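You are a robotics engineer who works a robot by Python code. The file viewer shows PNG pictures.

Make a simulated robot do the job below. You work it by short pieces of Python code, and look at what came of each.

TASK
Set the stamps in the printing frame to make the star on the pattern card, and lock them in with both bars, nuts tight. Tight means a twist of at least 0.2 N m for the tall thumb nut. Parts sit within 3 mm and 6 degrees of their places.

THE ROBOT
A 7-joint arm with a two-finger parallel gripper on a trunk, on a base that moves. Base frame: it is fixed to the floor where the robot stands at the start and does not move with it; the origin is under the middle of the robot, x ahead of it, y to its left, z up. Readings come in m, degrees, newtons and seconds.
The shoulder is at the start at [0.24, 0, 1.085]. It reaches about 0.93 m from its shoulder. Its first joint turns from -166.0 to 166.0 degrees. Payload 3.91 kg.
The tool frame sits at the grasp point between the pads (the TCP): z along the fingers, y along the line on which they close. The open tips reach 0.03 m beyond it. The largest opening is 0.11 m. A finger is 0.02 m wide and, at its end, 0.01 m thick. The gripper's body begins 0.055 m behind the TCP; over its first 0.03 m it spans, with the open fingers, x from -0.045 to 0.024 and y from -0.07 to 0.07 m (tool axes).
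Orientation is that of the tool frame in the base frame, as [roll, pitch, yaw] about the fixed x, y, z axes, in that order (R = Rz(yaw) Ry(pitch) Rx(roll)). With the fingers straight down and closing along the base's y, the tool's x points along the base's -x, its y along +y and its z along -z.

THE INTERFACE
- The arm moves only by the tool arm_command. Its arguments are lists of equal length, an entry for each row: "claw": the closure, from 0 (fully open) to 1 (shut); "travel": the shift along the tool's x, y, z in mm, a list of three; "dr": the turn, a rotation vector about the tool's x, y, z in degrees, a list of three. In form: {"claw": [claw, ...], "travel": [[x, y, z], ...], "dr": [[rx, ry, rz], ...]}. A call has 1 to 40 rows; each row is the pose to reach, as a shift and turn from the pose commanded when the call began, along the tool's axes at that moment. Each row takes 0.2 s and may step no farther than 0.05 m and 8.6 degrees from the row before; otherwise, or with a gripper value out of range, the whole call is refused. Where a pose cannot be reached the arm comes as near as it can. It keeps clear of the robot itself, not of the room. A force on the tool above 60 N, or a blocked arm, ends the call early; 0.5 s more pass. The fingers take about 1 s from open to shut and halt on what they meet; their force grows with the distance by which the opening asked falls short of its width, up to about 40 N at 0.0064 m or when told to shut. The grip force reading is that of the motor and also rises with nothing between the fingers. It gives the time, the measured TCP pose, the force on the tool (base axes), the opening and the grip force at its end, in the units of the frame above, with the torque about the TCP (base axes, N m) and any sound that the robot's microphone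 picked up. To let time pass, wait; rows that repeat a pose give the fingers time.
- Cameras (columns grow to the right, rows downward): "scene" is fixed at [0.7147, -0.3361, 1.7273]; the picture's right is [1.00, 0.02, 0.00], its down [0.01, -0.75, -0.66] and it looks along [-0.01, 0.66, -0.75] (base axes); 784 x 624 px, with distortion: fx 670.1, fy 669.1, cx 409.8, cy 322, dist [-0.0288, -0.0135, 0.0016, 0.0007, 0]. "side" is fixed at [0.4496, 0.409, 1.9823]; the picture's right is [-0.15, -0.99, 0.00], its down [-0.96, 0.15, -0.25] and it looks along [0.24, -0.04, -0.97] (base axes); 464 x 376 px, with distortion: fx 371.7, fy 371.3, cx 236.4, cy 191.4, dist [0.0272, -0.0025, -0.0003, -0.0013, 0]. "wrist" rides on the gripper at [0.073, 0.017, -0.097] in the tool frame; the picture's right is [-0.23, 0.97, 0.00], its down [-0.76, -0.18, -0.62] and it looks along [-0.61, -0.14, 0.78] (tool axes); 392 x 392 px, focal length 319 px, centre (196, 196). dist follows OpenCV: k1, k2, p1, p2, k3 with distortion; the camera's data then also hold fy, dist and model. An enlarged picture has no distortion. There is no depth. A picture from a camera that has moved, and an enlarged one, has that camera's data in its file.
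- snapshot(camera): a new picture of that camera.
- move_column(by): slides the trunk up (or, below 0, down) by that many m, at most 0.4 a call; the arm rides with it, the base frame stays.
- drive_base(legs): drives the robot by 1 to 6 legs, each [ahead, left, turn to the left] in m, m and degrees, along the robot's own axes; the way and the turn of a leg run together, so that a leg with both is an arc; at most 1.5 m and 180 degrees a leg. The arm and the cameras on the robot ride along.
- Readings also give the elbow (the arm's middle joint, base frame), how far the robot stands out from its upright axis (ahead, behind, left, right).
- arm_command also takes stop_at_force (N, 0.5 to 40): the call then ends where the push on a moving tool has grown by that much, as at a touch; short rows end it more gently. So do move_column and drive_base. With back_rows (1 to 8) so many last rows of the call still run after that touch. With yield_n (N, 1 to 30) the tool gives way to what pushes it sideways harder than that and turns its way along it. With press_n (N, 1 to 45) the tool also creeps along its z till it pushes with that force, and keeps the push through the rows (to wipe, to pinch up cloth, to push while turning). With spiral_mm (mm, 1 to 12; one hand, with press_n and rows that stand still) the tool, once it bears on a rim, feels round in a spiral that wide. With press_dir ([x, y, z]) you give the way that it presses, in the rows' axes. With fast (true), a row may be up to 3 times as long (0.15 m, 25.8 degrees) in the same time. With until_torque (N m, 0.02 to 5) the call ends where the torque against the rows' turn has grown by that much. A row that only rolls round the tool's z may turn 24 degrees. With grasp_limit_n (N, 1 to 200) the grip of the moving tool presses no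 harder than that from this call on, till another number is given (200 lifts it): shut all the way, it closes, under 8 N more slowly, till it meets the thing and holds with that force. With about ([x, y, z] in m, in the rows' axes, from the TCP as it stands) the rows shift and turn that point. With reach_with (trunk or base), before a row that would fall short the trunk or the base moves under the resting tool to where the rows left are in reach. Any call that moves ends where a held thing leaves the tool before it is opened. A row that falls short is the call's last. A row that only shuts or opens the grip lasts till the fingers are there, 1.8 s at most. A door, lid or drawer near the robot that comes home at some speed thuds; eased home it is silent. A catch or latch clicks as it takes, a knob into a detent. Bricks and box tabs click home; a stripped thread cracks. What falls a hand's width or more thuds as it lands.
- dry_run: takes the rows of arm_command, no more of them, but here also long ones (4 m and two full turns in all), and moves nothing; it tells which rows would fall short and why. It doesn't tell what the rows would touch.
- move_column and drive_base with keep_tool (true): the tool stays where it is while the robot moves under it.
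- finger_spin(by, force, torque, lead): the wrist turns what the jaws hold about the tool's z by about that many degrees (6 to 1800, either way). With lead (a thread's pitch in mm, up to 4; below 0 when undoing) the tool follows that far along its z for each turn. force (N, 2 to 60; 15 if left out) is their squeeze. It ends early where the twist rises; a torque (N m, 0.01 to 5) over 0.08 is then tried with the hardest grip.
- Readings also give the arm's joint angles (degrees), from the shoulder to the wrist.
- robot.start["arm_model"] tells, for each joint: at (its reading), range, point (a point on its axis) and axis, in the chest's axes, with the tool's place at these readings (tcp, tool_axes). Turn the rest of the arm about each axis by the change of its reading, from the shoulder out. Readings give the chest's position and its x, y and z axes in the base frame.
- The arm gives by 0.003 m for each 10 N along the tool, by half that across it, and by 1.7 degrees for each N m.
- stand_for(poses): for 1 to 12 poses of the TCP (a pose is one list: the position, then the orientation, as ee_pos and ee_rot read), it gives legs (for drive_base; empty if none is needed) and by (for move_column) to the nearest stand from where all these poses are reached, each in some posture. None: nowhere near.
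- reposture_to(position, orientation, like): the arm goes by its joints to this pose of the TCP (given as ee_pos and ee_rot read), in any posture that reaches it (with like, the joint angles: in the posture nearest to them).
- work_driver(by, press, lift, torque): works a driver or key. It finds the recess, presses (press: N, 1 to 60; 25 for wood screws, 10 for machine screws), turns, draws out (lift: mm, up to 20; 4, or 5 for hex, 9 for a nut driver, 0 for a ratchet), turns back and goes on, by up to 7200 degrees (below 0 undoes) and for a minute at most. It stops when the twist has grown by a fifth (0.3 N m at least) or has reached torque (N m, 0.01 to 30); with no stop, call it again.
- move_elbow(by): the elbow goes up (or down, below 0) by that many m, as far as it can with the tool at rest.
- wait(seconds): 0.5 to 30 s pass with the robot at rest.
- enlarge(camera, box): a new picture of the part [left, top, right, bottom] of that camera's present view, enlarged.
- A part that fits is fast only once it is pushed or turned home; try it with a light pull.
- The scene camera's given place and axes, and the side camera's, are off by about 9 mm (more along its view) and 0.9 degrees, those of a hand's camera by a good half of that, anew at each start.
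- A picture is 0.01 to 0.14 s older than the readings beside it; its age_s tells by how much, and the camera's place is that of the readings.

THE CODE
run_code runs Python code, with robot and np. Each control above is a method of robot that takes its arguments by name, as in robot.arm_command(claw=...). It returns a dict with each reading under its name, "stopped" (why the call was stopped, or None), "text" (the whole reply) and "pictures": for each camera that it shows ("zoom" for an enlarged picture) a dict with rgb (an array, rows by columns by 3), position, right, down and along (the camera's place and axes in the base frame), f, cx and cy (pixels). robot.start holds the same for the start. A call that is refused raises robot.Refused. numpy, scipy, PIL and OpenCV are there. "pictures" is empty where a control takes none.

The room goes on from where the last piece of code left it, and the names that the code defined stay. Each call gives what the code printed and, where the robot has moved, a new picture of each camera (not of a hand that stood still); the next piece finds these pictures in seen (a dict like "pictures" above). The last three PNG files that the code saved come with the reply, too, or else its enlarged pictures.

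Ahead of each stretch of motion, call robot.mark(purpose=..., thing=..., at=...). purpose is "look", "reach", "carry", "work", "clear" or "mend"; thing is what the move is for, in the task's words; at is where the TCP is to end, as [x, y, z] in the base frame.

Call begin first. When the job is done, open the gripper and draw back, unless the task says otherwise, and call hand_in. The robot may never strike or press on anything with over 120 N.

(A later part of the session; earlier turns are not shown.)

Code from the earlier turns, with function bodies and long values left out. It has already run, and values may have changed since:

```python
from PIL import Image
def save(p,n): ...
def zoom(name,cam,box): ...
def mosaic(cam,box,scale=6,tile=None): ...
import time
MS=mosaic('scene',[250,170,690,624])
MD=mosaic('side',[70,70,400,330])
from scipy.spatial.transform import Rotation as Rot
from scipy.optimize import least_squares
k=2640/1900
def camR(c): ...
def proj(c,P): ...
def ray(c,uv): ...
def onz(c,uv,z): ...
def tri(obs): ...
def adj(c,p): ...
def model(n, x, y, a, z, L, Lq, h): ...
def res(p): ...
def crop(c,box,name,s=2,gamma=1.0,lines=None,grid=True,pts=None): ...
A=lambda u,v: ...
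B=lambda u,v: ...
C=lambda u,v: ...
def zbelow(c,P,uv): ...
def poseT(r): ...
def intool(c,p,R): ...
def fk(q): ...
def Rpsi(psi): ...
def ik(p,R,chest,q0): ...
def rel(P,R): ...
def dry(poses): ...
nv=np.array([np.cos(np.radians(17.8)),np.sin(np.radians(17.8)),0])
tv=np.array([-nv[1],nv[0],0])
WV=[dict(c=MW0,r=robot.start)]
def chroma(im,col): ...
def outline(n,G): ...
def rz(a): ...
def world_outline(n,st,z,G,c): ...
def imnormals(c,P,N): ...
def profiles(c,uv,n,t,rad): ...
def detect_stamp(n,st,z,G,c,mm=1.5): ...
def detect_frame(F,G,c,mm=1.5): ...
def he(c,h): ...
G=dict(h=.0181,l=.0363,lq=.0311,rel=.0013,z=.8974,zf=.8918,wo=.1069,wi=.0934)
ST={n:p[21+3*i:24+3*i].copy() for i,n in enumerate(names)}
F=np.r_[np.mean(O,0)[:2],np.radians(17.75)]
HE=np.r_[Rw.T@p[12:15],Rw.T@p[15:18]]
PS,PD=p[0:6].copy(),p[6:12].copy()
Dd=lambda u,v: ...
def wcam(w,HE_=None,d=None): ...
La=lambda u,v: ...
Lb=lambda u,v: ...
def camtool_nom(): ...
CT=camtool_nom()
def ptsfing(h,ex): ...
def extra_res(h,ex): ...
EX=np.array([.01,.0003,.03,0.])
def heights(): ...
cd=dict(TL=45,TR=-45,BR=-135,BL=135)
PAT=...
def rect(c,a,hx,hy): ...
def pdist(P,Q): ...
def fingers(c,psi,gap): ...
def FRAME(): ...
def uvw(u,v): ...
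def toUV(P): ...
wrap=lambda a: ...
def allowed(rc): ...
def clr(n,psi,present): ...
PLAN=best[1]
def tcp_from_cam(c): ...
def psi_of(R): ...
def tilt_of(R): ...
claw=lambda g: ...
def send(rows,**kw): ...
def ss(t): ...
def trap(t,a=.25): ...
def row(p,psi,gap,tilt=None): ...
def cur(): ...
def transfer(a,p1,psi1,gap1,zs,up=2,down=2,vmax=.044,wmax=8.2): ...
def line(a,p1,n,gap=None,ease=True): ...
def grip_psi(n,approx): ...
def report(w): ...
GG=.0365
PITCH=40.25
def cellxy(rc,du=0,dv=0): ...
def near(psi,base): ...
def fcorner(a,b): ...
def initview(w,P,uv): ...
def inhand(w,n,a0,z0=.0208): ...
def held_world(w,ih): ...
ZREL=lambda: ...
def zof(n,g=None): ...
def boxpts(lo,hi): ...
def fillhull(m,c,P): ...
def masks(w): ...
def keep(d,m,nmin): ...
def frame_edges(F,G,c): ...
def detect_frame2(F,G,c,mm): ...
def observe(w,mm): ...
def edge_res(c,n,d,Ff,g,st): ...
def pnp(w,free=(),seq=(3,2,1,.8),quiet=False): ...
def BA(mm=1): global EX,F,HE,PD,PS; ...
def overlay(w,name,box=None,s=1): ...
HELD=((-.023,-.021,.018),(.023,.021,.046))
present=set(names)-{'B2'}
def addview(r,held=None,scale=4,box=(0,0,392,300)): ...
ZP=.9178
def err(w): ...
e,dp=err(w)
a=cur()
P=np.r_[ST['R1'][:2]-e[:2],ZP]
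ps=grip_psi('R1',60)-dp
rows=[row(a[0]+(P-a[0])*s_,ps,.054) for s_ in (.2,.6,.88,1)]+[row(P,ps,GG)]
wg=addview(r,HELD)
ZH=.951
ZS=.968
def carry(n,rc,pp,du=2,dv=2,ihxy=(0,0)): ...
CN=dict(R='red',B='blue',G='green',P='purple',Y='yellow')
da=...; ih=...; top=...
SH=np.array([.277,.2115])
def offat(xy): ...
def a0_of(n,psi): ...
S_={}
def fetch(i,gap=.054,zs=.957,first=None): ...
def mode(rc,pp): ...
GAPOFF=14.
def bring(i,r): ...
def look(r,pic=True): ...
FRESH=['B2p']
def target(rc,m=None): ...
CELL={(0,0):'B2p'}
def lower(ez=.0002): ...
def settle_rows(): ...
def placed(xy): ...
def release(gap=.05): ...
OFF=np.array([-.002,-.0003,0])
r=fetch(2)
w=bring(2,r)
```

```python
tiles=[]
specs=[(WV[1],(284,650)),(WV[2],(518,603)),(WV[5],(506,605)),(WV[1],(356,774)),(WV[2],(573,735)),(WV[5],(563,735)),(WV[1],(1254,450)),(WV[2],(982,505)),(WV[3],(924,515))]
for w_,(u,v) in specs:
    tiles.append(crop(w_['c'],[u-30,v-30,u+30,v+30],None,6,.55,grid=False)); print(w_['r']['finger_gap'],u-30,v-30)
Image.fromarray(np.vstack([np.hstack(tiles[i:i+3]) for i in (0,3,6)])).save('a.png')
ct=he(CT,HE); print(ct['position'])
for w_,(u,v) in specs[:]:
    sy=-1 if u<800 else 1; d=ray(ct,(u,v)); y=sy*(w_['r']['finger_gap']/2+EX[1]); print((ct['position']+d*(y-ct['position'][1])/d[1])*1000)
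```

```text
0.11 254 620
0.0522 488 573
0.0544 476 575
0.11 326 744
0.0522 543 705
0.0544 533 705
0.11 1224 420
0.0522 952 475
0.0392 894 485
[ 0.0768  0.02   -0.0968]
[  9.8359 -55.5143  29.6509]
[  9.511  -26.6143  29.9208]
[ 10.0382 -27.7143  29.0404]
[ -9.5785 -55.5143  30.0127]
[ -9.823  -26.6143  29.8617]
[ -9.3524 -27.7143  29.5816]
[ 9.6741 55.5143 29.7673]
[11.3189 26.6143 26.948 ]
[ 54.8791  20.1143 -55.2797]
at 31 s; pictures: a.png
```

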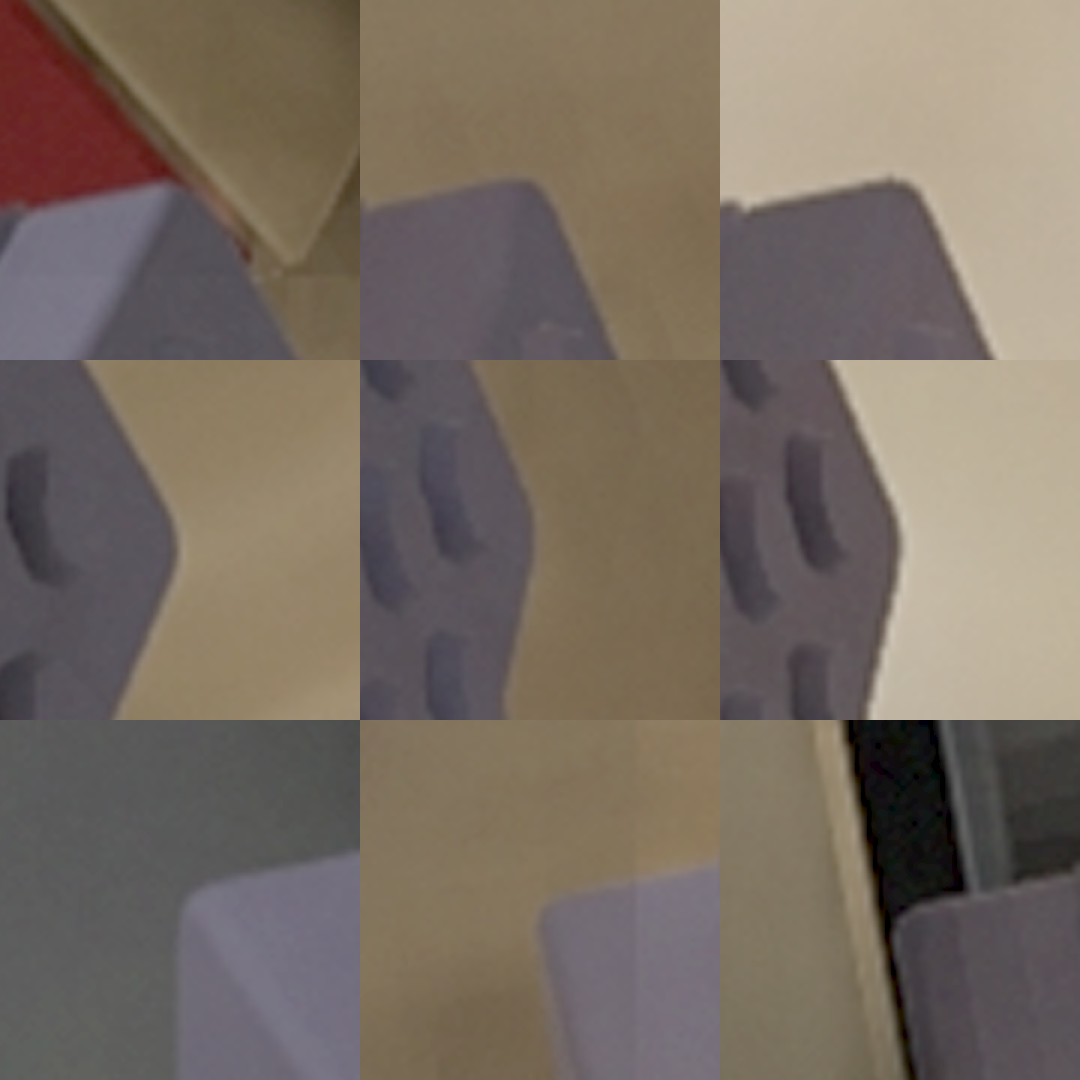

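```python
_inh=inhand
def inhand2(w,n,a0,z0=.0208):
    import io,contextlib,re
    b=io.StringIO()
    with contextlib.redirect_stdout(b): x=_inh(w,n,a0,z0)
    return x,float(re.search(r'rms ([\d.]+)',b.getvalue()).group(1))
def look(r,pic=True):
    rc,n,pk,pp=PLAN[S_['i']]
    w=addview(r,HELD); pnp(w,free=[m for m in present if m in FRESH])
    S_['ihs'].append(inhand2(w,n,S_['a0'])); wt=np.array([1/(b**2+.01)**2 for a,b in S_['ihs']]); ih=sum(a*k_ for (a,b),k_ in zip(S_['ihs'],wt))/wt.sum()
    print('in hand',[((a[[0,1,3]]*1000).round(1).tolist(),b) for a,b in S_['ihs']]); top,da=held_world(w,ih)
    S_.update(w=w,ih=ih,top=top,da=da,e=err(w)[0])
    col,cor=PAT[rc[0]][rc[1]].split(); print(rc,n,'pattern angle off',round(wrap(psi_of(tcp_from_cam(wcam(w))[1])+np.degrees(ih[2])-np.degrees(F[2])-cd[cor]),1),{m:toUV(ST[m][:2]).round(1).tolist() for m in FRESH})
    if pic: overlay(w,'a.png',s=.5)
    return w
def bring(i,r):
    rc,n,pk,pp=PLAN[i]
    wg=addview(r,HELD); S_['ihs']=[inhand2(wg,n,S_['a0'])]; ih=S_['ihs'][0][0]; S_['wg']=wg
    m=mode(rc,pp); du=GAPOFF if m=='u' else 2.5; dv=GAPOFF if m=='v' else 2.5
    r=carry(n,rc,pp,du,dv,ih[:2]); return look(r)
S_['ihs']=[inhand2(S_['wg'],'R5',S_['a0'])]; w=look(w['r'],False); WV.append(w)
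OFF=np.array([-.0012,0,0])
r=lower(.0005)
if np.abs(S_['d']).max()<.0013 and np.linalg.norm(r['ft_force'])<8:
    release(); r=fetch(3); w=bring(3,r)
else: overlay(S_['w'],'a.png',s=.5)
```

```text
pnp {'R1p': 18, 'F': 39} rms 0.15 d [-0.8 -0.5  0. ] [-0.01  0.02 -0.  ]
true-cmd mm [-0.7   0.14 -1.68] rot [ 0.08 -0.19  0.03] true-ee [-1.3  0.  -0.4]
in hand [([1.9, -0.0, -21.2], 0.12), ([2.7, -0.2, -20.0], 0.51)]
held uv [102.86  20.95] relief z 0.9282 angle to frame 0.27
(0, 2) R5 pattern angle off 0.3 {'B2p': [20.4, 20.7], 'R1p': [60.8, 20.8]}
t 32.3 stopped None meas-cmd [ 0.3 -1.1  1.3] rot [ 0.1 -0.2 -0.2] F [0.0, 0.2, -0.1] gap 0.0392 15.6 q [1.5, 102.8, -95.8, 93.0, -77.7, 83.7, -17.3] el [0.6319, 0.2356, 1.1586]
  >> ["joints allow a turn about the tool's z of: [200.0, -150.0]"]
pnp {'R1p': 22, 'F': 20} rms 0.31 d [-1.  -1.3 -1.3] [-0.03 -0.   -0.01]
true-cmd mm [-0.9  -0.94  1.03] rot [ 0.05 -0.23 -0.08] true-ee [-1.2  0.2 -0.3]
in hand [([1.9, -0.0, -21.2], 0.12), ([2.7, -0.2, -20.0], 0.51), ([2.6, -0.2, -20.0], 0.5)]
held uv [101.88  20.89] relief z 0.9021 angle to frame -0.11
(0, 2) R5 pattern angle off -0.1 {'B2p': [20.4, 20.7], 'R1p': [60.6, 20.9]}
left to go mm [ 0.17  1.08 -0.54] target [100.9  20.4]
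t 33.1 stopped None meas-cmd [ 0.3 -1.1  1.3] rot [ 0.1 -0.2 -0.2] F [-1.1, 0.0, 0.4] gap 0.05 0.1 q [1.5, 102.8, -95.8, 93.0, -77.7, 83.7, -17.3] el [0.6319, 0.2356, 1.1586]
  >> ['mean force: [-0.11, 0.0, 0.09]', "joints allow a turn about the tool's z of: [200.0, -150.0]"]
t 38.7 stopped None meas-cmd [ 0.6 -0.7  0.6] rot [ 0.   0.  -0.1] F [0.4, 1.0, 0.0] gap 0.0391 15.4 q [2.2, 102.2, -103.8, 61.9, -72.6, 84.1, 39.9] el [0.6306, 0.2336, 1.1513]
  >> ["joints allow a turn about the tool's z of: [140.0, -210.0]"]
t 42.5 stopped None meas-cmd [-0.9 -1.4 -0.2] rot [-0.1 -0.1  0.1] F [0.3, 0.8, 0.5] gap 0.0391 15.4 q [7.9, 104.5, -92.6, 96.9, -76.0, 85.8, -19.8] el [0.6265, 0.1993, 1.1727]
  >> ["joints allow a turn about the tool's z of: [200.0, -150.0]"]
pnp {'R5p': 24, 'F': 28} rms 0.39 d [ 0.5 -1.2  0. ] [-0.05  0.01  0.04]
true-cmd mm [-1.78  0.09 -0.92] rot [-0.02 -0.1   0.24] true-ee [-0.9  1.5 -0.7]
in hand [([-0.2, -0.0, -22.6], 0.39), ([-0.4, 0.1, -22.5], 0.58)]
held uv [143.43  23.41] relief z 0.9275 angle to frame 0.52
(0, 3) G2 pattern angle off 0.5 {'B2p': [20.4, 20.7], 'R1p': [60.6, 20.9], 'R5p': [101.3, 20.4]}
at 42 s; pictures: scene, wrist, side, a.png
```

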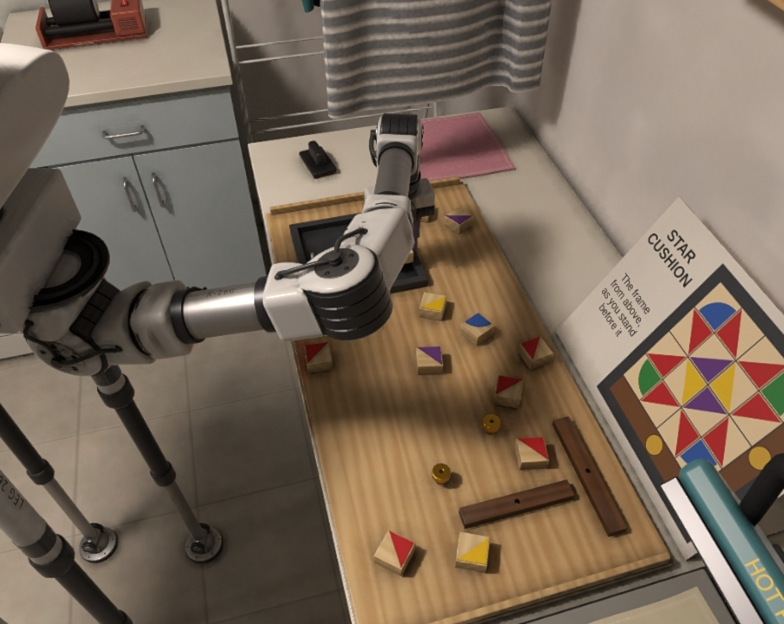

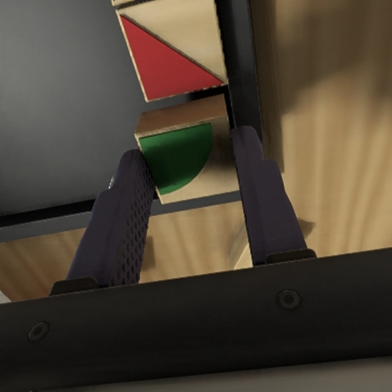

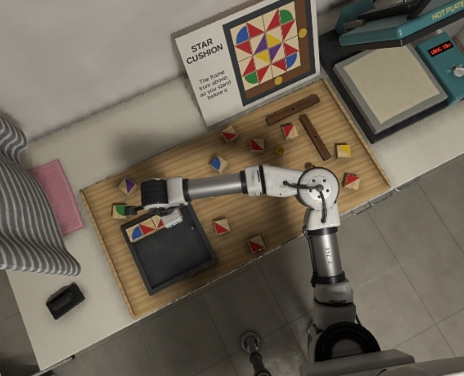

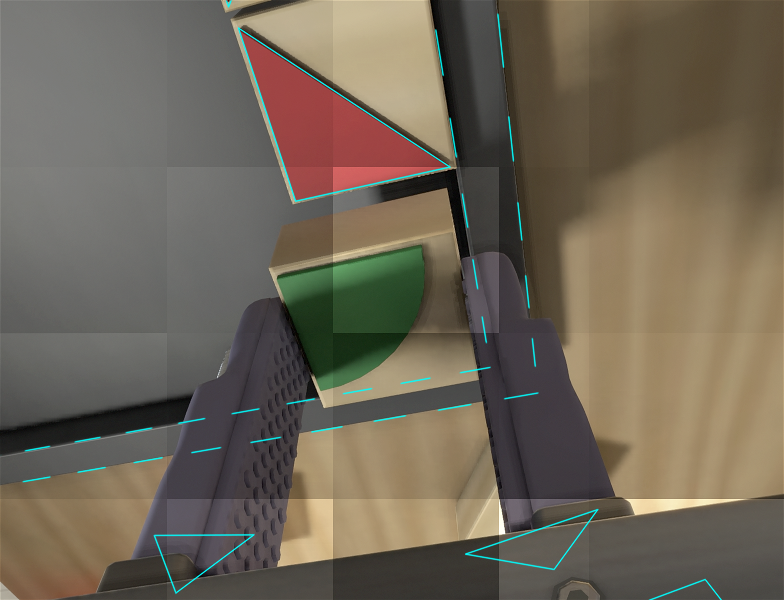

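```python
def lower(ez=.0007):
    rc,n,pk,pp=PLAN[S_['i']]; m=mode(rc,pp); nom=np.array([20.4+PITCH*rc[1],20.4+PITCH*rc[0]]); free=target(rc)
    t=nom.copy(); sd=free+1.6
    if m=='u': t[0]=sd[0]=free[0]+GAPOFF; t[1]=max(nom[1],free[1]-.3)
    if m=='v': t[1]=sd[1]=free[1]+GAPOFF; t[0]=max(nom[0],free[0]-.6)
    a=cur(); top=S_['top']
    P=a[0]+np.r_[uvw(*t)-top[:2],ZREL()-top[2]+S_['e'][2]-ez]; psi=a[3]-S_['da']; side=np.r_[uvw(*sd)-uvw(*t),0]
    rows=[row(np.r_[(P+side)[:2],a[0][2]+(P[2]-a[0][2])*s_],psi,GG) for s_ in (.1,.42,.8)]+[row(P+side*.6+[0,0,.001],psi,GG),row(P,psi,GG)]
    robot.mark(purpose='carry',thing=CN[n[0]]+' stamp',at=P.round(4).tolist())
    r=send(rows); S_['t']=t; look(r,False)
    d=np.r_[t-toUV(S_['top']),(ZREL()-S_['top'][2])*1000]; print('left to go uvz mm',d.round(2),'target',t.round(1)); S_['d']=d/1000; return r
WV.append(w)
r=lower()
if np.abs(S_['d']).max()<.0013 and np.linalg.norm(r['ft_force'])<8:
    release(); r=fetch(4); w=bring(4,r)
else: overlay(S_['w'],'a.png',s=.5)
```

```text
t 43.7 stopped None meas-cmd [0.1 0.6 1. ] rot [-0.2 -0.1  0. ] F [-3.1, -3.3, 4.7] gap 0.0391 15.2 q [6.9, 102.6, -94.9, 96.3, -77.9, 84.1, -19.3] el [0.6331, 0.2044, 1.1614]
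  >> ["joints allow a turn about the tool's z of: [200.0, -150.0]"]
pnp {'R5p': 14, 'F': 35} rms 0.21 d [-0.1 -0.3  0.1] [-0.   -0.01 -0.02]
true-cmd mm [-1.68 -0.15  1.46] rot [-0.05 -0.01  0.17] true-ee [-1.8 -0.7  0.5]
in hand [([-0.2, -0.0, -22.6], 0.39), ([-0.4, 0.1, -22.5], 0.58), ([-0.5, 0.1, -22.6], 0.59)]
held uv [141.44  20.43] relief z 0.9023 angle to frame -0.1
(0, 3) G2 pattern angle off -0.1 {'B2p': [20.4, 20.7], 'R1p': [60.6, 20.9], 'R5p': [101.1, 20.8]}
left to go uvz mm [-0.29 -0.03 -0.76] target [141.2  20.4]
t 44.9 stopped None meas-cmd [ 0.8 -1.9  0.3] rot [-0.2 -0.1  0. ] F [0.6, -0.1, -0.1] gap 0.0502 0.2 q [7.0, 102.6, -94.9, 96.3, -77.9, 84.1, -19.4] el [0.6324, 0.2056, 1.1604]
  >> ['mean force: [-0.96, -0.39, 0.8]', "joints allow a turn about the tool's z of: [200.0, -150.0]"]
t 49.9 stopped None meas-cmd [ 0.8 -0.1 -0.9] rot [-0.1 -0.2 -0.1] F [-0.3, -0.2, -0.5] gap 0.0391 15.8 q [42.4, 98.8, -95.1, 76.6, -80.4, 87.1, -63.0] el [0.564, -0.0026, 1.1357]
  >> ["joints allow a turn about the tool's z of: [240.0, -110.0]"]
t 54.0 stopped None meas-cmd [-1.3  1.5  0. ] rot [0.2 0.2 0. ] F [0.4, -0.4, 0.0] gap 0.0391 15.2 q [-9.2, 108.6, -98.2, 90.5, -71.2, 81.7, 79.1] el [0.6083, 0.3007, 1.194]
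  >> ["joints allow a turn about the tool's z of: [100.0, -250.0]"]
pnp {'R5p': 11, 'B2p': 26, 'R1p': 22, 'F': 28} rms 0.35 d [ 0.1 -2.3  0.4] [-0.06  0.02 -0.05]
true-cmd mm [-1.9   1.42 -0.11] rot [0.34 0.11 0.13] true-ee [-0.6 -0.1 -0.1]
in hand [([-0.6, 0.1, -21.0], 0.67), ([-0.2, 0.0, -20.5], 0.27)]
held uv [21.25 62.93] relief z 0.9303 angle to frame 0.13
(1, 0) R4 pattern angle off 0.1 {'B2p': [20.1, 19.5], 'R1p': [59.8, 19.9], 'R5p': [100.9, 19.4], 'G2p': [141.4, 20.4]}
at 54 s; pictures: scene, wrist, side, a.png
```

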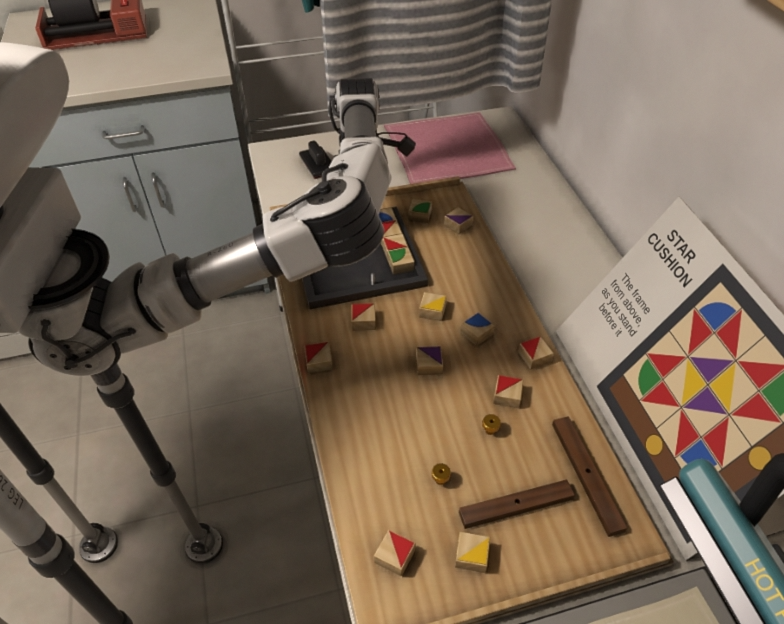

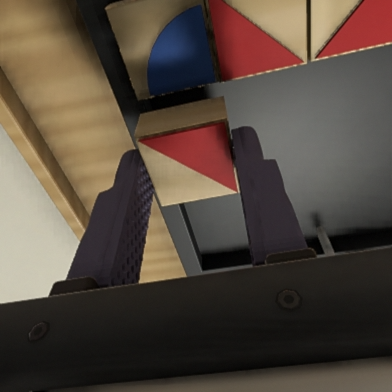

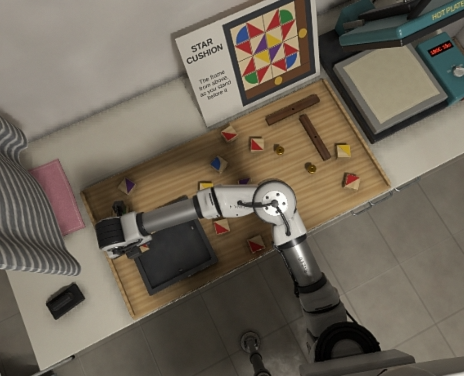

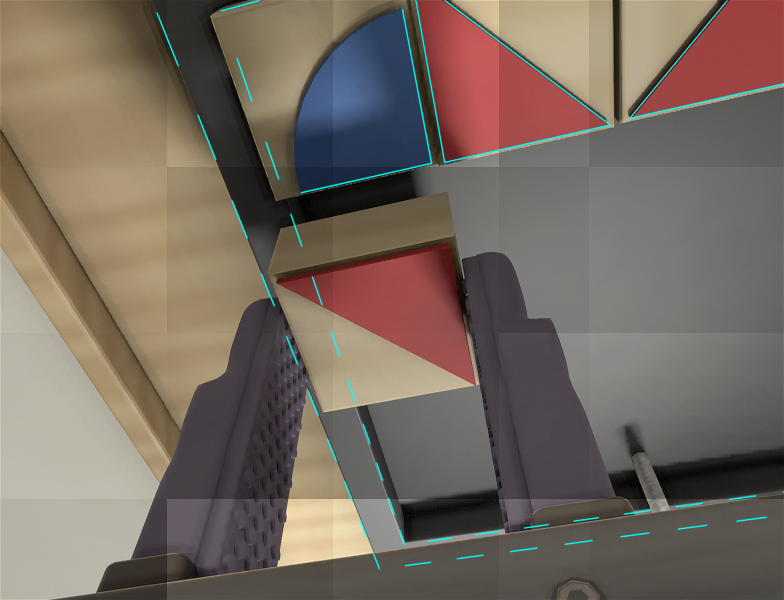

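```python
WV.append(w); t=time.time(); BA(1); print(time.time()-t)
print({m:np.r_[toUV(ST[m][:2]),(np.degrees(ST[m][2]-F[2]))%90-45].round(1).tolist() for m in present if m.endswith('p')})
for w_ in WV[1:]: report(w_)
top,da=held_world(w,S_['ih']); S_.update(top=top,da=da,e=err(w)[0])
def fixed_check(cam='scene',box=(280,190,440,320),name='b.png',upd=False):
    m=mosaic(cam,list(box)); c=adj(m,PS if cam=='scene' else PD); out={}
    for n in sorted(present):
        if not n.endswith('p'): continue
        x=ST[n].copy(); ok=False
        for mm in (3,1.5,1):
            d=detect_stamp(n,x,zof(n),G,c,mm)
            if d is None or len(d[0])<16: ok=False; break
            x=least_squares(lambda y:edge_res(c,n,d,F,G,{n:y}),x,x_scale='jac').x; ok=True
        if ok:
            out[n]=np.r_[toUV(x[:2]),(np.degrees(x[2]-F[2]))%90-45].round(1).tolist()
            if upd: ST[n]=x
    if name: Image.fromarray(m['rgb']).save(name)
    print(cam,out); return out,c
fixed_check();
```

```text
rms 0.385 HE [ 0.0008 -0.0036 -0.0031 -0.0075  0.0033 -0.0021] F [0.5905 0.584 ] 17.953 {'h': 18.46, 'l': 36.92, 'lq': 31.33, 'rel': 1.18, 'z': 896.49, 'zf': 889.34, 'wo': 107.69, 'wi': 94.21, 'fl': 5.45} EX [ 0.0097  0.0006  0.03   -0.0006]
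14.570668458938599
{'G2p': [142.1, 21.0, 0.0], 'R5p': [101.4, 20.3, -0.1], 'B2p': [20.4, 20.3, -0.0], 'R1p': [60.3, 20.8, 0.1]}
true-cmd mm [-0.34 -0.42 -0.19] rot [-0.05 -0.02  0.07] true-ee [-0.   0.1 -1.5]
true-cmd mm [0.4  1.29 0.22] rot [0.12 0.19 0.19] true-ee [-0.   1.1 -0.5]
true-cmd mm [-1.6   0.79 -2.21] rot [ 0.01  0.05 -0.04] true-ee [-0.7  1.8  0.1]
true-cmd mm [-1.7   0.86  0.59] rot [ 0.05  0.14 -0.07] true-ee [-1.2  2.2 -0.3]
true-cmd mm [ 0.25  1.65 -2.05] rot [0.26 0.18 0.05] true-ee [-0.9  3.2  0.2]
true-cmd mm [ 0.11  1.04 -1.56] rot [ 0.17  0.13 -0.21] true-ee [-0.2  2.4 -1. ]
true-cmd mm [-1.17  0.02 -1.5 ] rot [-0.03  0.26  0.15] true-ee [-2.5  1.9 -0.2]
true-cmd mm [-2.19  0.5   1.88] rot [ 0.04  0.27 -0.09] true-ee [0.4 0.9 1.3]
true-cmd mm [-0.45  1.28 -1.52] rot [ 0.05 -0.19  0.03] true-ee [-1.1  1.2 -0.2]
true-cmd mm [-1.51  0.53 -0.91] rot [ 0.02 -0.13  0.21] true-ee [-0.6  2.  -0.7]
true-cmd mm [-2.22  1.69  0.5 ] rot [0.34 0.13 0.08] true-ee [-0.9  0.1  0.5]
held uv [21.62 63.82] relief z 0.931 angle to frame 0.12
scene {'G2p': [141.6, 20.2, -0.0], 'R5p': [101.9, 20.4, -0.0]}
at 54 s; pictures: b.png
```

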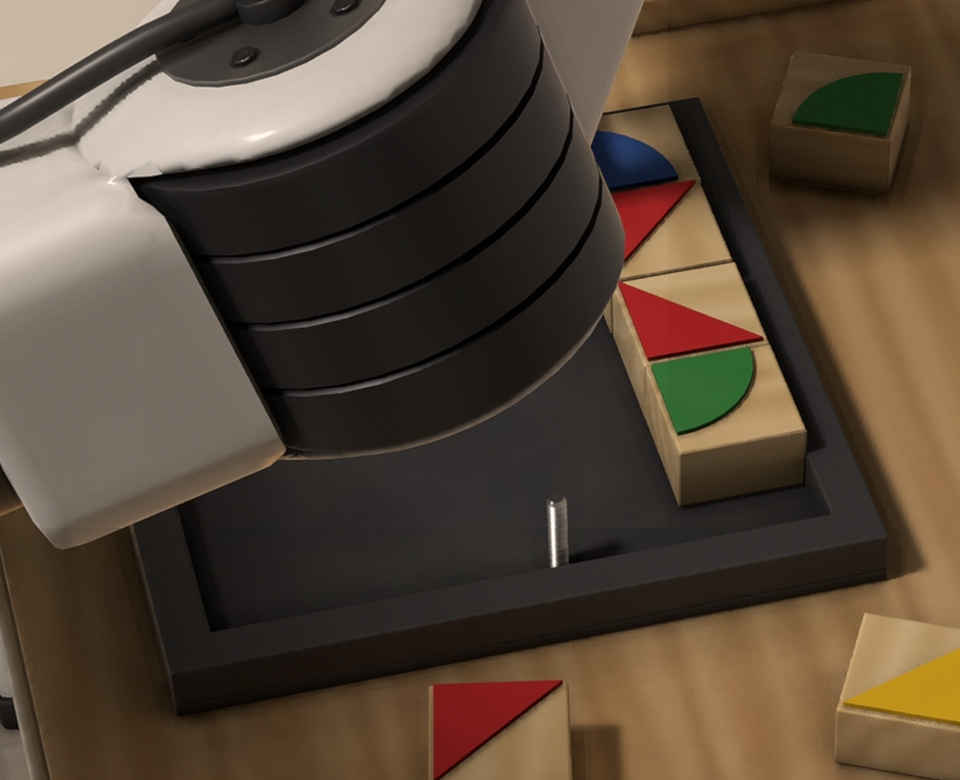

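```python
ZREL=lambda:G['z']+G['fl']
OFF=np.array([-.0016,.0009,0])
def offat(xy):
    rr=np.linalg.norm(np.asarray(xy)[:2]-SH); return np.array([.0002,.0009,.0003-.003*(rr-.34)])
r=lower(.001)
if np.abs(S_['d']).max()<.0014 and np.linalg.norm(r['ft_force'])<9:
    release(); r=fetch(5); w=bring(5,r)
else: overlay(S_['w'],'a.png',s=.5)
```

```text
t 55.1 stopped None meas-cmd [-0.3 -0.9  2.4] rot [0.1 0.1 0.1] F [-1.7, -2.1, 2.3] gap 0.0391 14.9 q [-9.6, 106.4, -100.4, 90.5, -73.2, 79.7, 79.1] el [0.6145, 0.3039, 1.182]
  >> ["joints allow a turn about the tool's z of: [100.0, -250.0]"]
pnp {'R5p': 8, 'B2p': 13, 'R1p': 22, 'F': 22} rms 0.27 d [-0.2 -0.7 -0.6] [-0.01  0.02 -0.04]
true-cmd mm [-0.65  0.62  1.86] rot [0.24 0.13 0.28] true-ee [-0.4  1.5 -0.6]
in hand [([-0.6, 0.1, -21.0], 0.67), ([-0.2, 0.0, -20.5], 0.27), ([-0.3, 0.0, -20.7], 0.23)]
held uv [21.93 59.57] relief z 0.9027 angle to frame 0.18
(1, 0) R4 pattern angle off 0.2 {'B2p': [20.4, 19.6], 'R1p': [60.3, 19.7], 'R5p': [101.3, 19.7], 'G2p': [142.1, 21.0]}
left to go uvz mm [-1.53  1.08 -0.76] target [20.4 60.6]
at 55 s; pictures: scene, wrist, side, a.png
```

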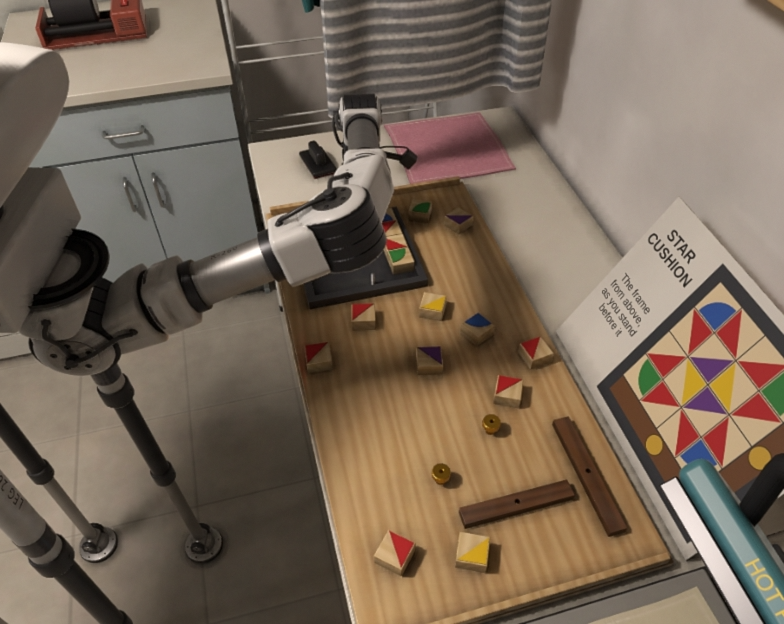

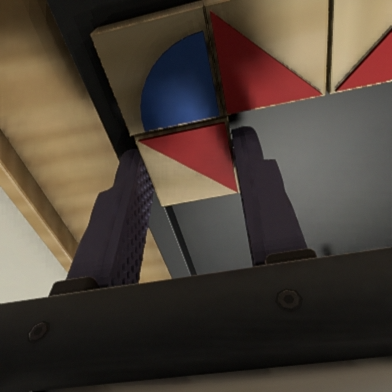

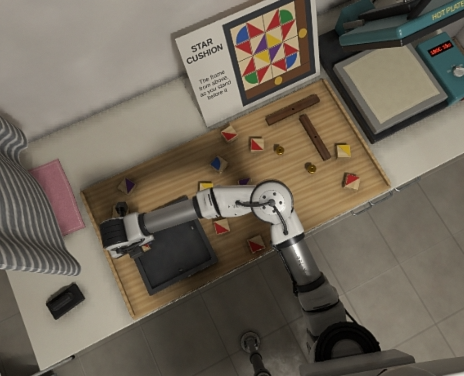

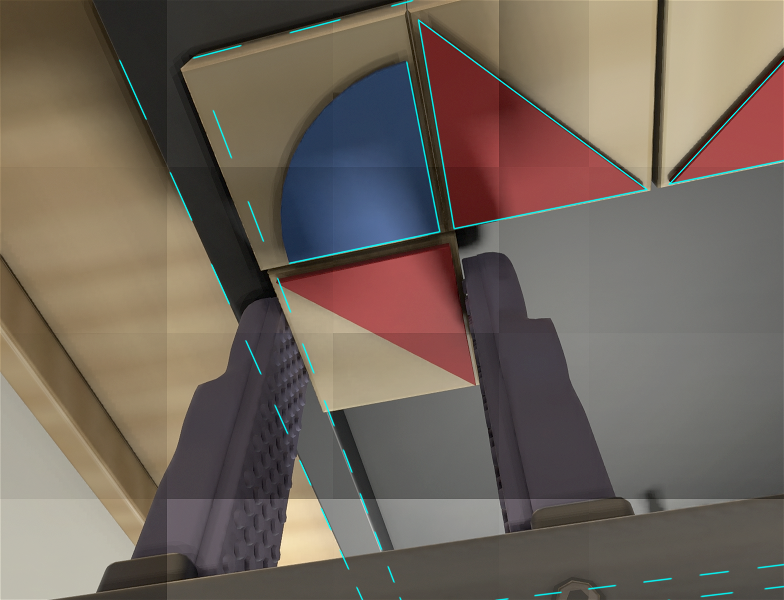

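```python
WV.append(S_['w']); release(); r=fetch(5); w=bring(5,r)
```

```text
t 55.9 stopped None meas-cmd [0.7 1.1 1.2] rot [0.1 0.1 0.1] F [0.3, -0.3, -0.1] gap 0.0499 0.0 q [-9.7, 106.4, -100.5, 90.2, -73.2, 79.7, 79.0] el [0.6128, 0.3063, 1.1792]
  >> ['mean force: [-1.25, -0.55, 0.84]', "joints allow a turn about the tool's z of: [100.0, -250.0]"]
t 59.8 stopped None meas-cmd [0.6 0.8 0.2] rot [-0.1 -0.1 -0.1] F [0.1, -0.5, 0.1] gap 0.0391 15.6 q [-22.6, 97.7, -101.1, 42.0, -76.7, 88.4, 16.0] el [0.5954, 0.384, 1.1289]
  >> ["joints allow a turn about the tool's z of: [160.0, -180.0]"]
t 62.2 stopped None meas-cmd [ 1.6 -0.9 -0.4] rot [ 0.2 -0.2 -0.1] F [-0.6, 0.3, -0.2] gap 0.0391 15.7 q [-0.7, 109.5, -97.0, 97.4, -71.5, 80.8, 77.5] el [0.6185, 0.2514, 1.1999]
  >> ["joints allow a turn about the tool's z of: [100.0, -250.0]"]
pnp {'R5p': 19, 'B2p': 26, 'G2p': 22, 'R1p': 18, 'R4p': 18, 'F': 17} rms 0.4 d [-0.7 -0.7 -0.2] [-0.03 -0.06 -0.03]
true-cmd mm [1.12 0.34 0.27] rot [ 0.23 -0.28 -0.06] true-ee [-0.5  1.2  0.7]
in hand [([-1.1, 0.0, -22.7], 0.48), ([-0.6, 0.0, -21.9], 0.39)]
held uv [75.95 60.25] relief z 0.9291 angle to frame 0.03
(1, 1) P1 pattern angle off 0.0 {'R1p': [60.4, 19.7], 'R5p': [101.5, 19.9], 'G2p': [141.5, 19.8], 'R4p': [21.3, 59.5]}
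at 62 s; pictures: scene, wrist, side, a.png
```

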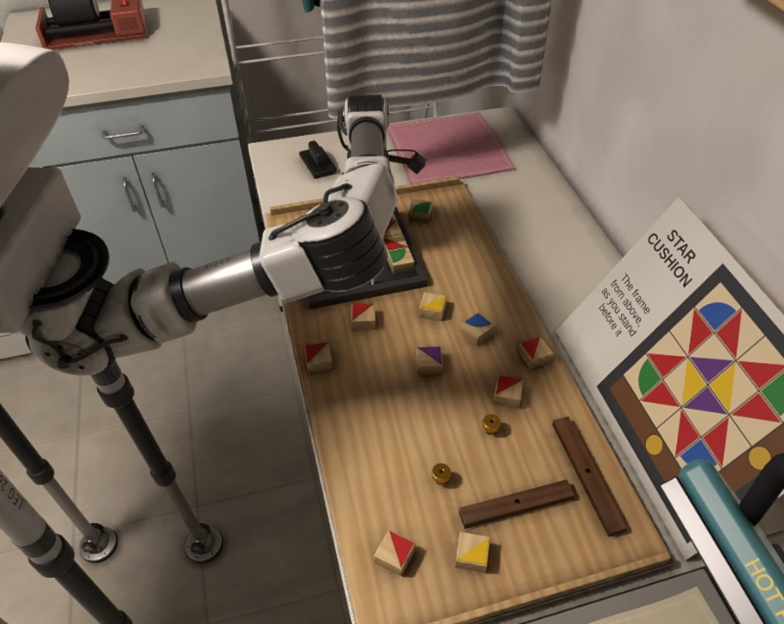

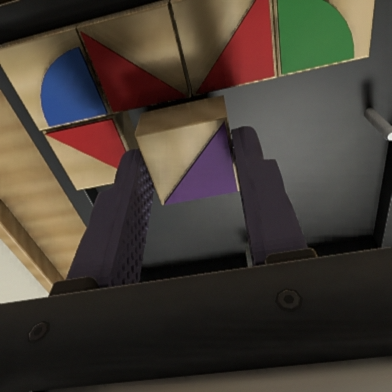

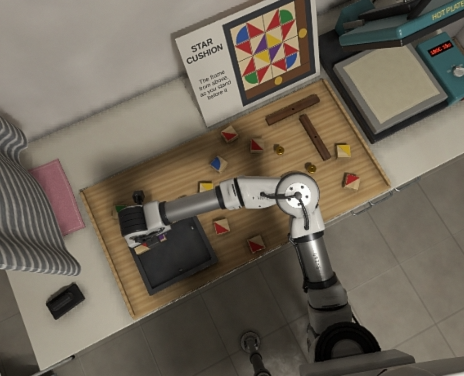

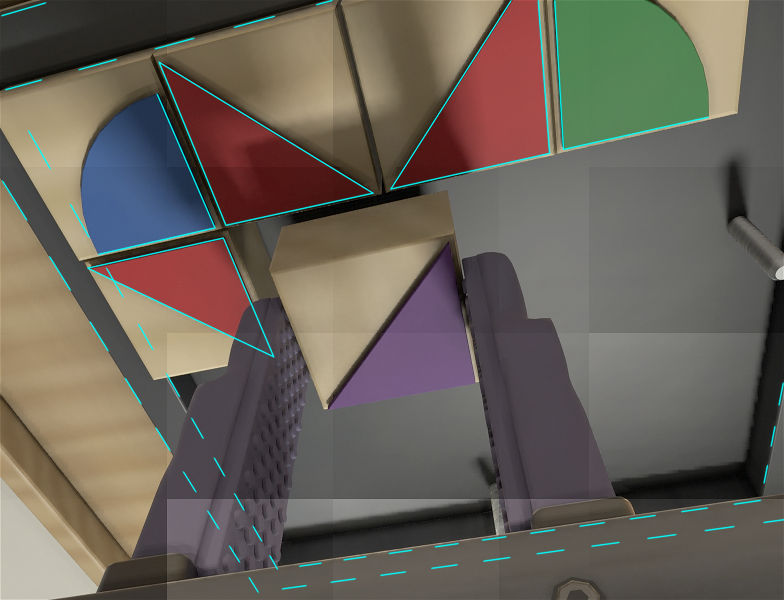

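```python
GO=.045
def push(over=.0003,th=14.):
    rc,n,pk,pp=PLAN[S_['i']]; m=mode(rc,pp); o,U,V=FRAME(); ax='uv'.index(m); Dv=np.r_[-(U,V)[ax],0]; Lv=np.r_[(U,V)[1-ax],0]
    a=cur(); R0_=Rpsi(a[3]); sgn=np.sign(-R0_[:,1]@Dv); piv=np.array([0,sgn*GO/2,.03]); Q0=a[0]+R0_@piv
    nom=np.array([20.4+PITCH*rc[1],20.4+PITCH*rc[0]]); uv=toUV(S_['top']); fr=target(rc)
    dist=(uv[ax]-nom[ax])/1000+(GO-.04)/2+over
    lat=np.clip((max(nom[1-ax],fr[1-ax])-uv[1-ax])/1000,-.003,0)
    zq=ZREL()-G['rel']-.006+.0003; axis=np.cross(Dv,[0,0,1.])
    def rw(tdeg,s,sz,sl=0):
        tl=axis*np.radians(tdeg); R=Rot.from_rotvec(tl).as_matrix()@R0_; Q=Q0+Dv*s+Lv*lat*sl; Q[2]=Q0[2]+(zq-Q0[2])*sz
        return row(Q-R@piv,a[3],GO,tl)
    rows=[row(a[0],a[3],GO),rw(3.5,0,.4),rw(9.5,0,.8),rw(13.3,.0008,1),rw(th,.004,1),rw(th,.004+(dist-.004)*.45,1,.5),rw(th,.004+(dist-.004)*.85,1,1),rw(th,dist,1,1)]
    robot.mark(purpose='work',thing=CN[n[0]]+' stamp',at=rows[-1][0].round(4).tolist())
    r=send(rows); t=uv.copy(); t[ax]=nom[ax]; t[1-ax]+=lat*1000; placed(uvw(*t)); S_.update(D=Dv,ax=ax,nom=nom)
    return after_push(r)
def after_push(r):
    rc,n,pk,pp=PLAN[S_['i']]
    w=addview(r); pnp(w,free=[m for m in present if m.endswith('p')]); S_['w']=w
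    print({CELLOF(m):np.r_[toUV(ST[m][:2]),(np.degrees(ST[m][2]-F[2]))%90-45].round(1).tolist() for m in sorted(present,key=CELLOF) if m.endswith('p')})
    S_['short']=toUV(ST[n+'p'][:2])-S_['nom']; print('off its place',S_['short'].round(2)); return r
CELLOF=lambda m:{v:k_ for k_,v in CELL.items()}.get(m,(9,9))
def backoff():
    a=cur(); return [(a[0]-S_['D']*.002+[0,0,.002],a[1],a[2],a[3])]
WV.append(w)
r=lower(.0012)
if np.abs(S_['d']).max()<.0022 and np.linalg.norm(r['ft_force'])<9:
    r=push()
overlay(S_['w'],'a.png',s=.6);
```

```text
t 63.5 stopped None meas-cmd [ 1.4 -0.5  1.6] rot [ 0.  -0.1  0.1] F [-0.2, -1.3, 4.0] gap 0.0391 15.1 q [-1.4, 107.6, -99.3, 97.8, -73.5, 78.8, 78.3] el [0.6233, 0.2537, 1.1876]
  >> ["joints allow a turn about the tool's z of: [100.0, -250.0]"]
pnp {'R5p': 18, 'B2p': 26, 'G2p': 23, 'R1p': 16, 'R4p': 15, 'F': 8} rms 0.42 d [-0.3 -2.3  1. ] [-0.07 -0.03  0.06]
true-cmd mm [-0.1   0.89  1.38] rot [ 0.03 -0.12  0.14] true-ee [-1.5  1.4 -0.2]
in hand [([-1.1, 0.0, -22.7], 0.48), ([-0.6, 0.0, -21.9], 0.39), ([-0.6, 0.0, -22.0], 0.36)]
held uv [74.55 61.67] relief z 0.9022 angle to frame 0.18
(1, 1) P1 pattern angle off 0.2 {'R1p': [60.3, 19.6], 'R5p': [101.4, 19.8], 'G2p': [141.5, 19.7], 'R4p': [21.4, 59.4]}
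left to go uvz mm [ 0.84 -1.02 -0.26] target [75.4 60.6]
t 66.2 stopped None meas-cmd [ 0.4 -1.   0.3] rot [-0.2 -0.2  0.1] F [0.2, -0.5, 0.3] gap 0.0452 0.0 q [5.5, 103.8, -94.8, 102.3, -74.4, 69.1, 76.7] el [0.6297, 0.2153, 1.1673]
  >> ["joints allow a turn about the tool's z of: [100.0, -250.0]"]
pnp {'P1p': 24, 'G2p': 12, 'R4p': 19, 'R5p': 23, 'B2p': 26, 'R1p': 24, 'F': 15} rms 0.34 d [-0.5 -1.5 -0.6] [-0.05  0.02 -0.  ]
true-cmd mm [ 1.14 -0.29  0.07] rot [-0.13 -0.2   0.01] true-ee [ 0.8  0.7 -0.2]
{(0, 0): [20.7, 18.9, -0.2], (0, 1): [60.7, 19.0, -0.5], (0, 2): [101.7, 19.2, -0.1], (0, 3): [141.8, 19.1, -0.1], (1, 0): [20.6, 58.8, -0.0], (1, 1): [61.8, 59.4, 0.1]}
off its place [ 1.18 -1.23]
at 66 s; pictures: scene, wrist, side, a.png
```

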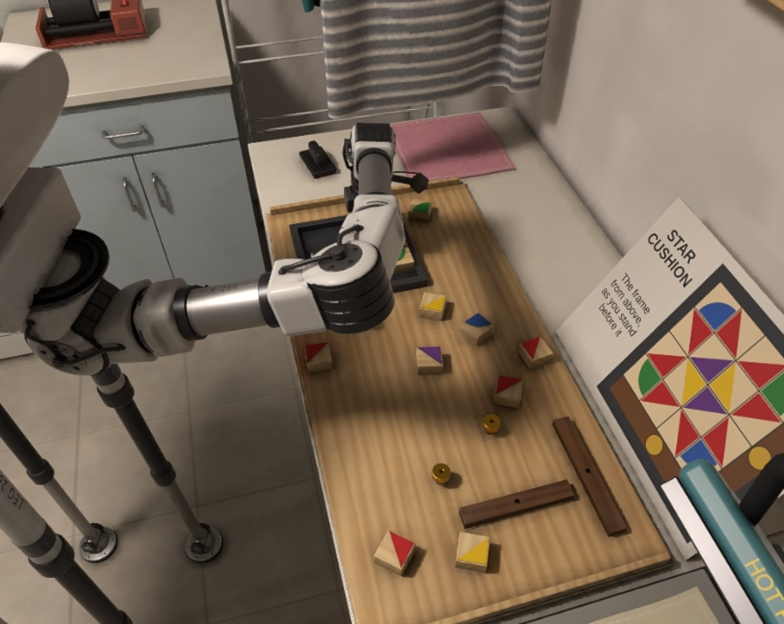

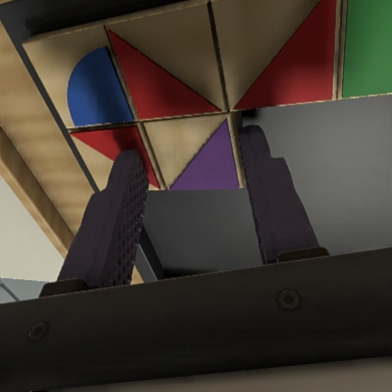

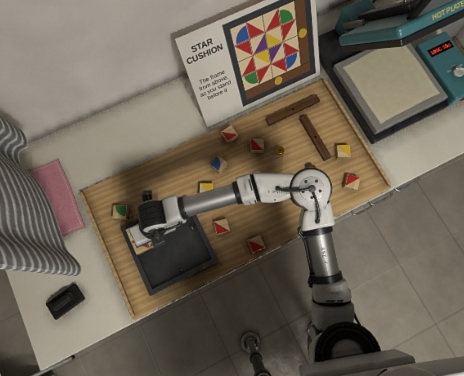

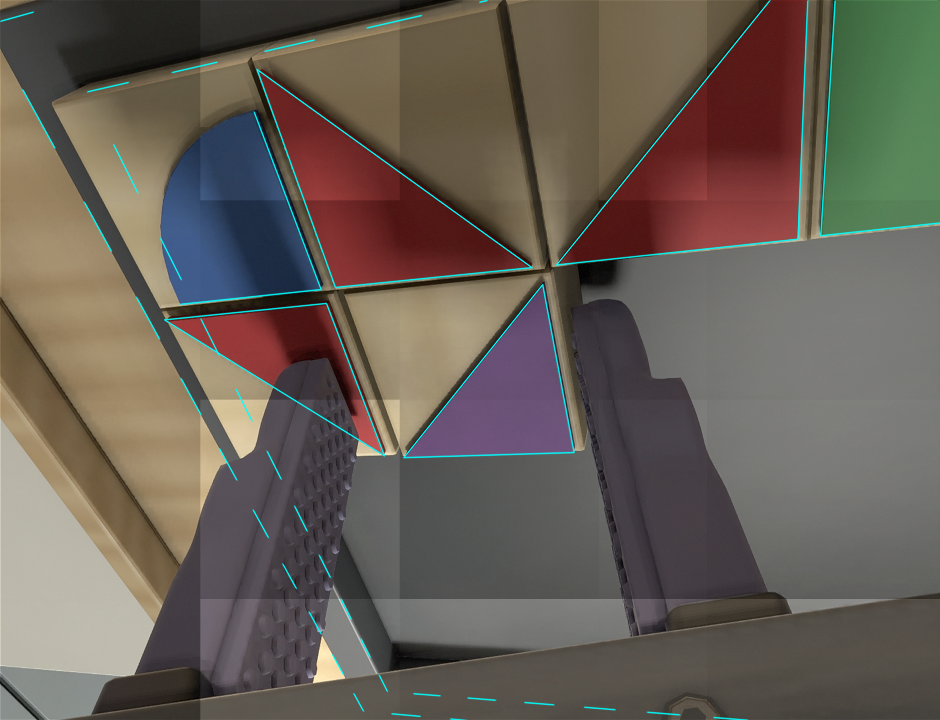

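```python
cS,cD=adj(MS,PS),adj(MD,PD)
for z in (.90,.92,.94,.96,.98):
    a=onz(cS,np.array([(1210,1958),(1900,1745)])*k,z); b=onz(cD,[(1600,10),(1826,385)],z)
    print(z,(a@tv).round(4),(b@tv).round(4),(b@nv).round(3))
print('Y2 t',ST['Y2'][:2]@tv[:2],ST['Y2'][:2]@nv[:2])
o,c_=fixed_check('side',(110,185,230,305),'b.png')
```

```text
0.9 [-0.3315 -0.33  ] [-0.3434 -0.3381] [1.006 0.764]
0.92 [-0.3366 -0.3352] [-0.3324 -0.3271] [0.997 0.76 ]
0.94 [-0.3417 -0.3404] [-0.3213 -0.3161] [0.989 0.756]
0.96 [-0.3469 -0.3455] [-0.3103 -0.3052] [0.981 0.752]
0.98 [-0.352  -0.3507] [-0.2992 -0.2942] [0.972 0.749]
Y2 t -0.22577042346430592 0.7606647003148688
side {}
at 66 s; pictures: b.png
```

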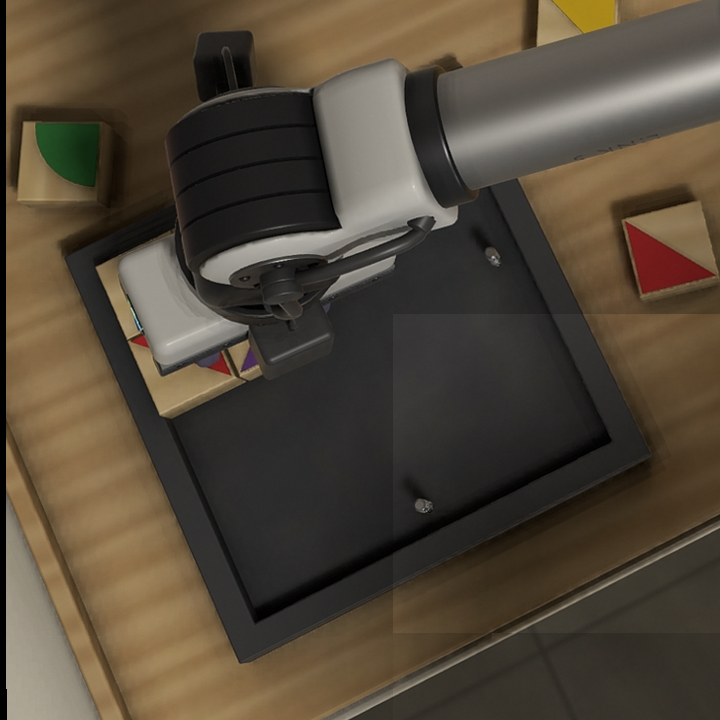

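```python
def survey(name=None):
    o,c_=fixed_check('side',(112,188,222,298),name,upd=True); return o
def after_push(r):
    rc,n,pk,pp=PLAN[S_['i']]
    fr=[CELL[q] for q in CELL if (q[0]==rc[0] if S_['ax']==0 else q[1]==rc[1])]
    w=addview(r); pnp(w,free=fr); S_['w']=w
    print({CELLOF(m):np.r_[toUV(ST[m][:2]),(np.degrees(ST[m][2]-F[2]))%90-45].round(1).tolist() for m in fr})
    S_['short']=toUV(ST[n+'p'][:2])-S_['nom']; print('off its place',S_['short'].round(2)); return r
r=fetch(6,first=backoff()); survey('b.png'); FRESH.clear(); w=bring(6,r)
```

```text
t 72.1 stopped None meas-cmd [-0.5 -1.6 -0.4] rot [0.2 0.1 0.3] F [-0.2, -0.1, 0.3] gap 0.0391 15.6 q [66.4, 102.7, -97.1, 91.5, -77.1, 82.8, 31.3] el [0.4554, -0.0946, 1.1624]
  >> ["joints allow a turn about the tool's z of: [150.0, -200.0]"]
side {'B2p': [20.2, 20.5, 0.5], 'G2p': [141.6, 20.3, -0.0], 'P1p': [61.4, 60.8, 0.2], 'R1p': [60.4, 20.4, -0.3], 'R4p': [20.0, 59.7, 0.2], 'R5p': [101.5, 20.4, -0.0]}
t 78.6 stopped None meas-cmd [ 1.2 -0.4  1.2] rot [ 0.1  0.  -0.1] F [-0.8, 0.1, -0.1] gap 0.0391 15.3 q [5.9, 98.0, -86.1, 102.1, -81.4, 92.0, -101.2] el [0.6363, 0.2095, 1.1384]
  >> ["joints allow a turn about the tool's z of: [280.0, -70.0]"]
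pnp {'B2p': 20, 'G1': 9, 'Y1': 13, 'P1p': 20, 'R1p': 16, 'R4p': 17, 'F': 33} rms 0.61 d [-0.4 -0.8  0.5] [-0.02  0.01 -0.06]
true-cmd mm [-0.69 -0.01  1.65] rot [ 0.05 -0.03  0.07] true-ee [-1.9  0.4  0.5]
in hand [([-0.4, 0.0, -20.2], 0.17), ([-0.9, -0.1, -20.7], 0.16)]
held uv [115.99  62.3 ] relief z 0.9322 angle to frame 0.68
(1, 2) Y2 pattern angle off 0.7 {}
at 79 s; pictures: scene, wrist, side, b.png, a.png
```

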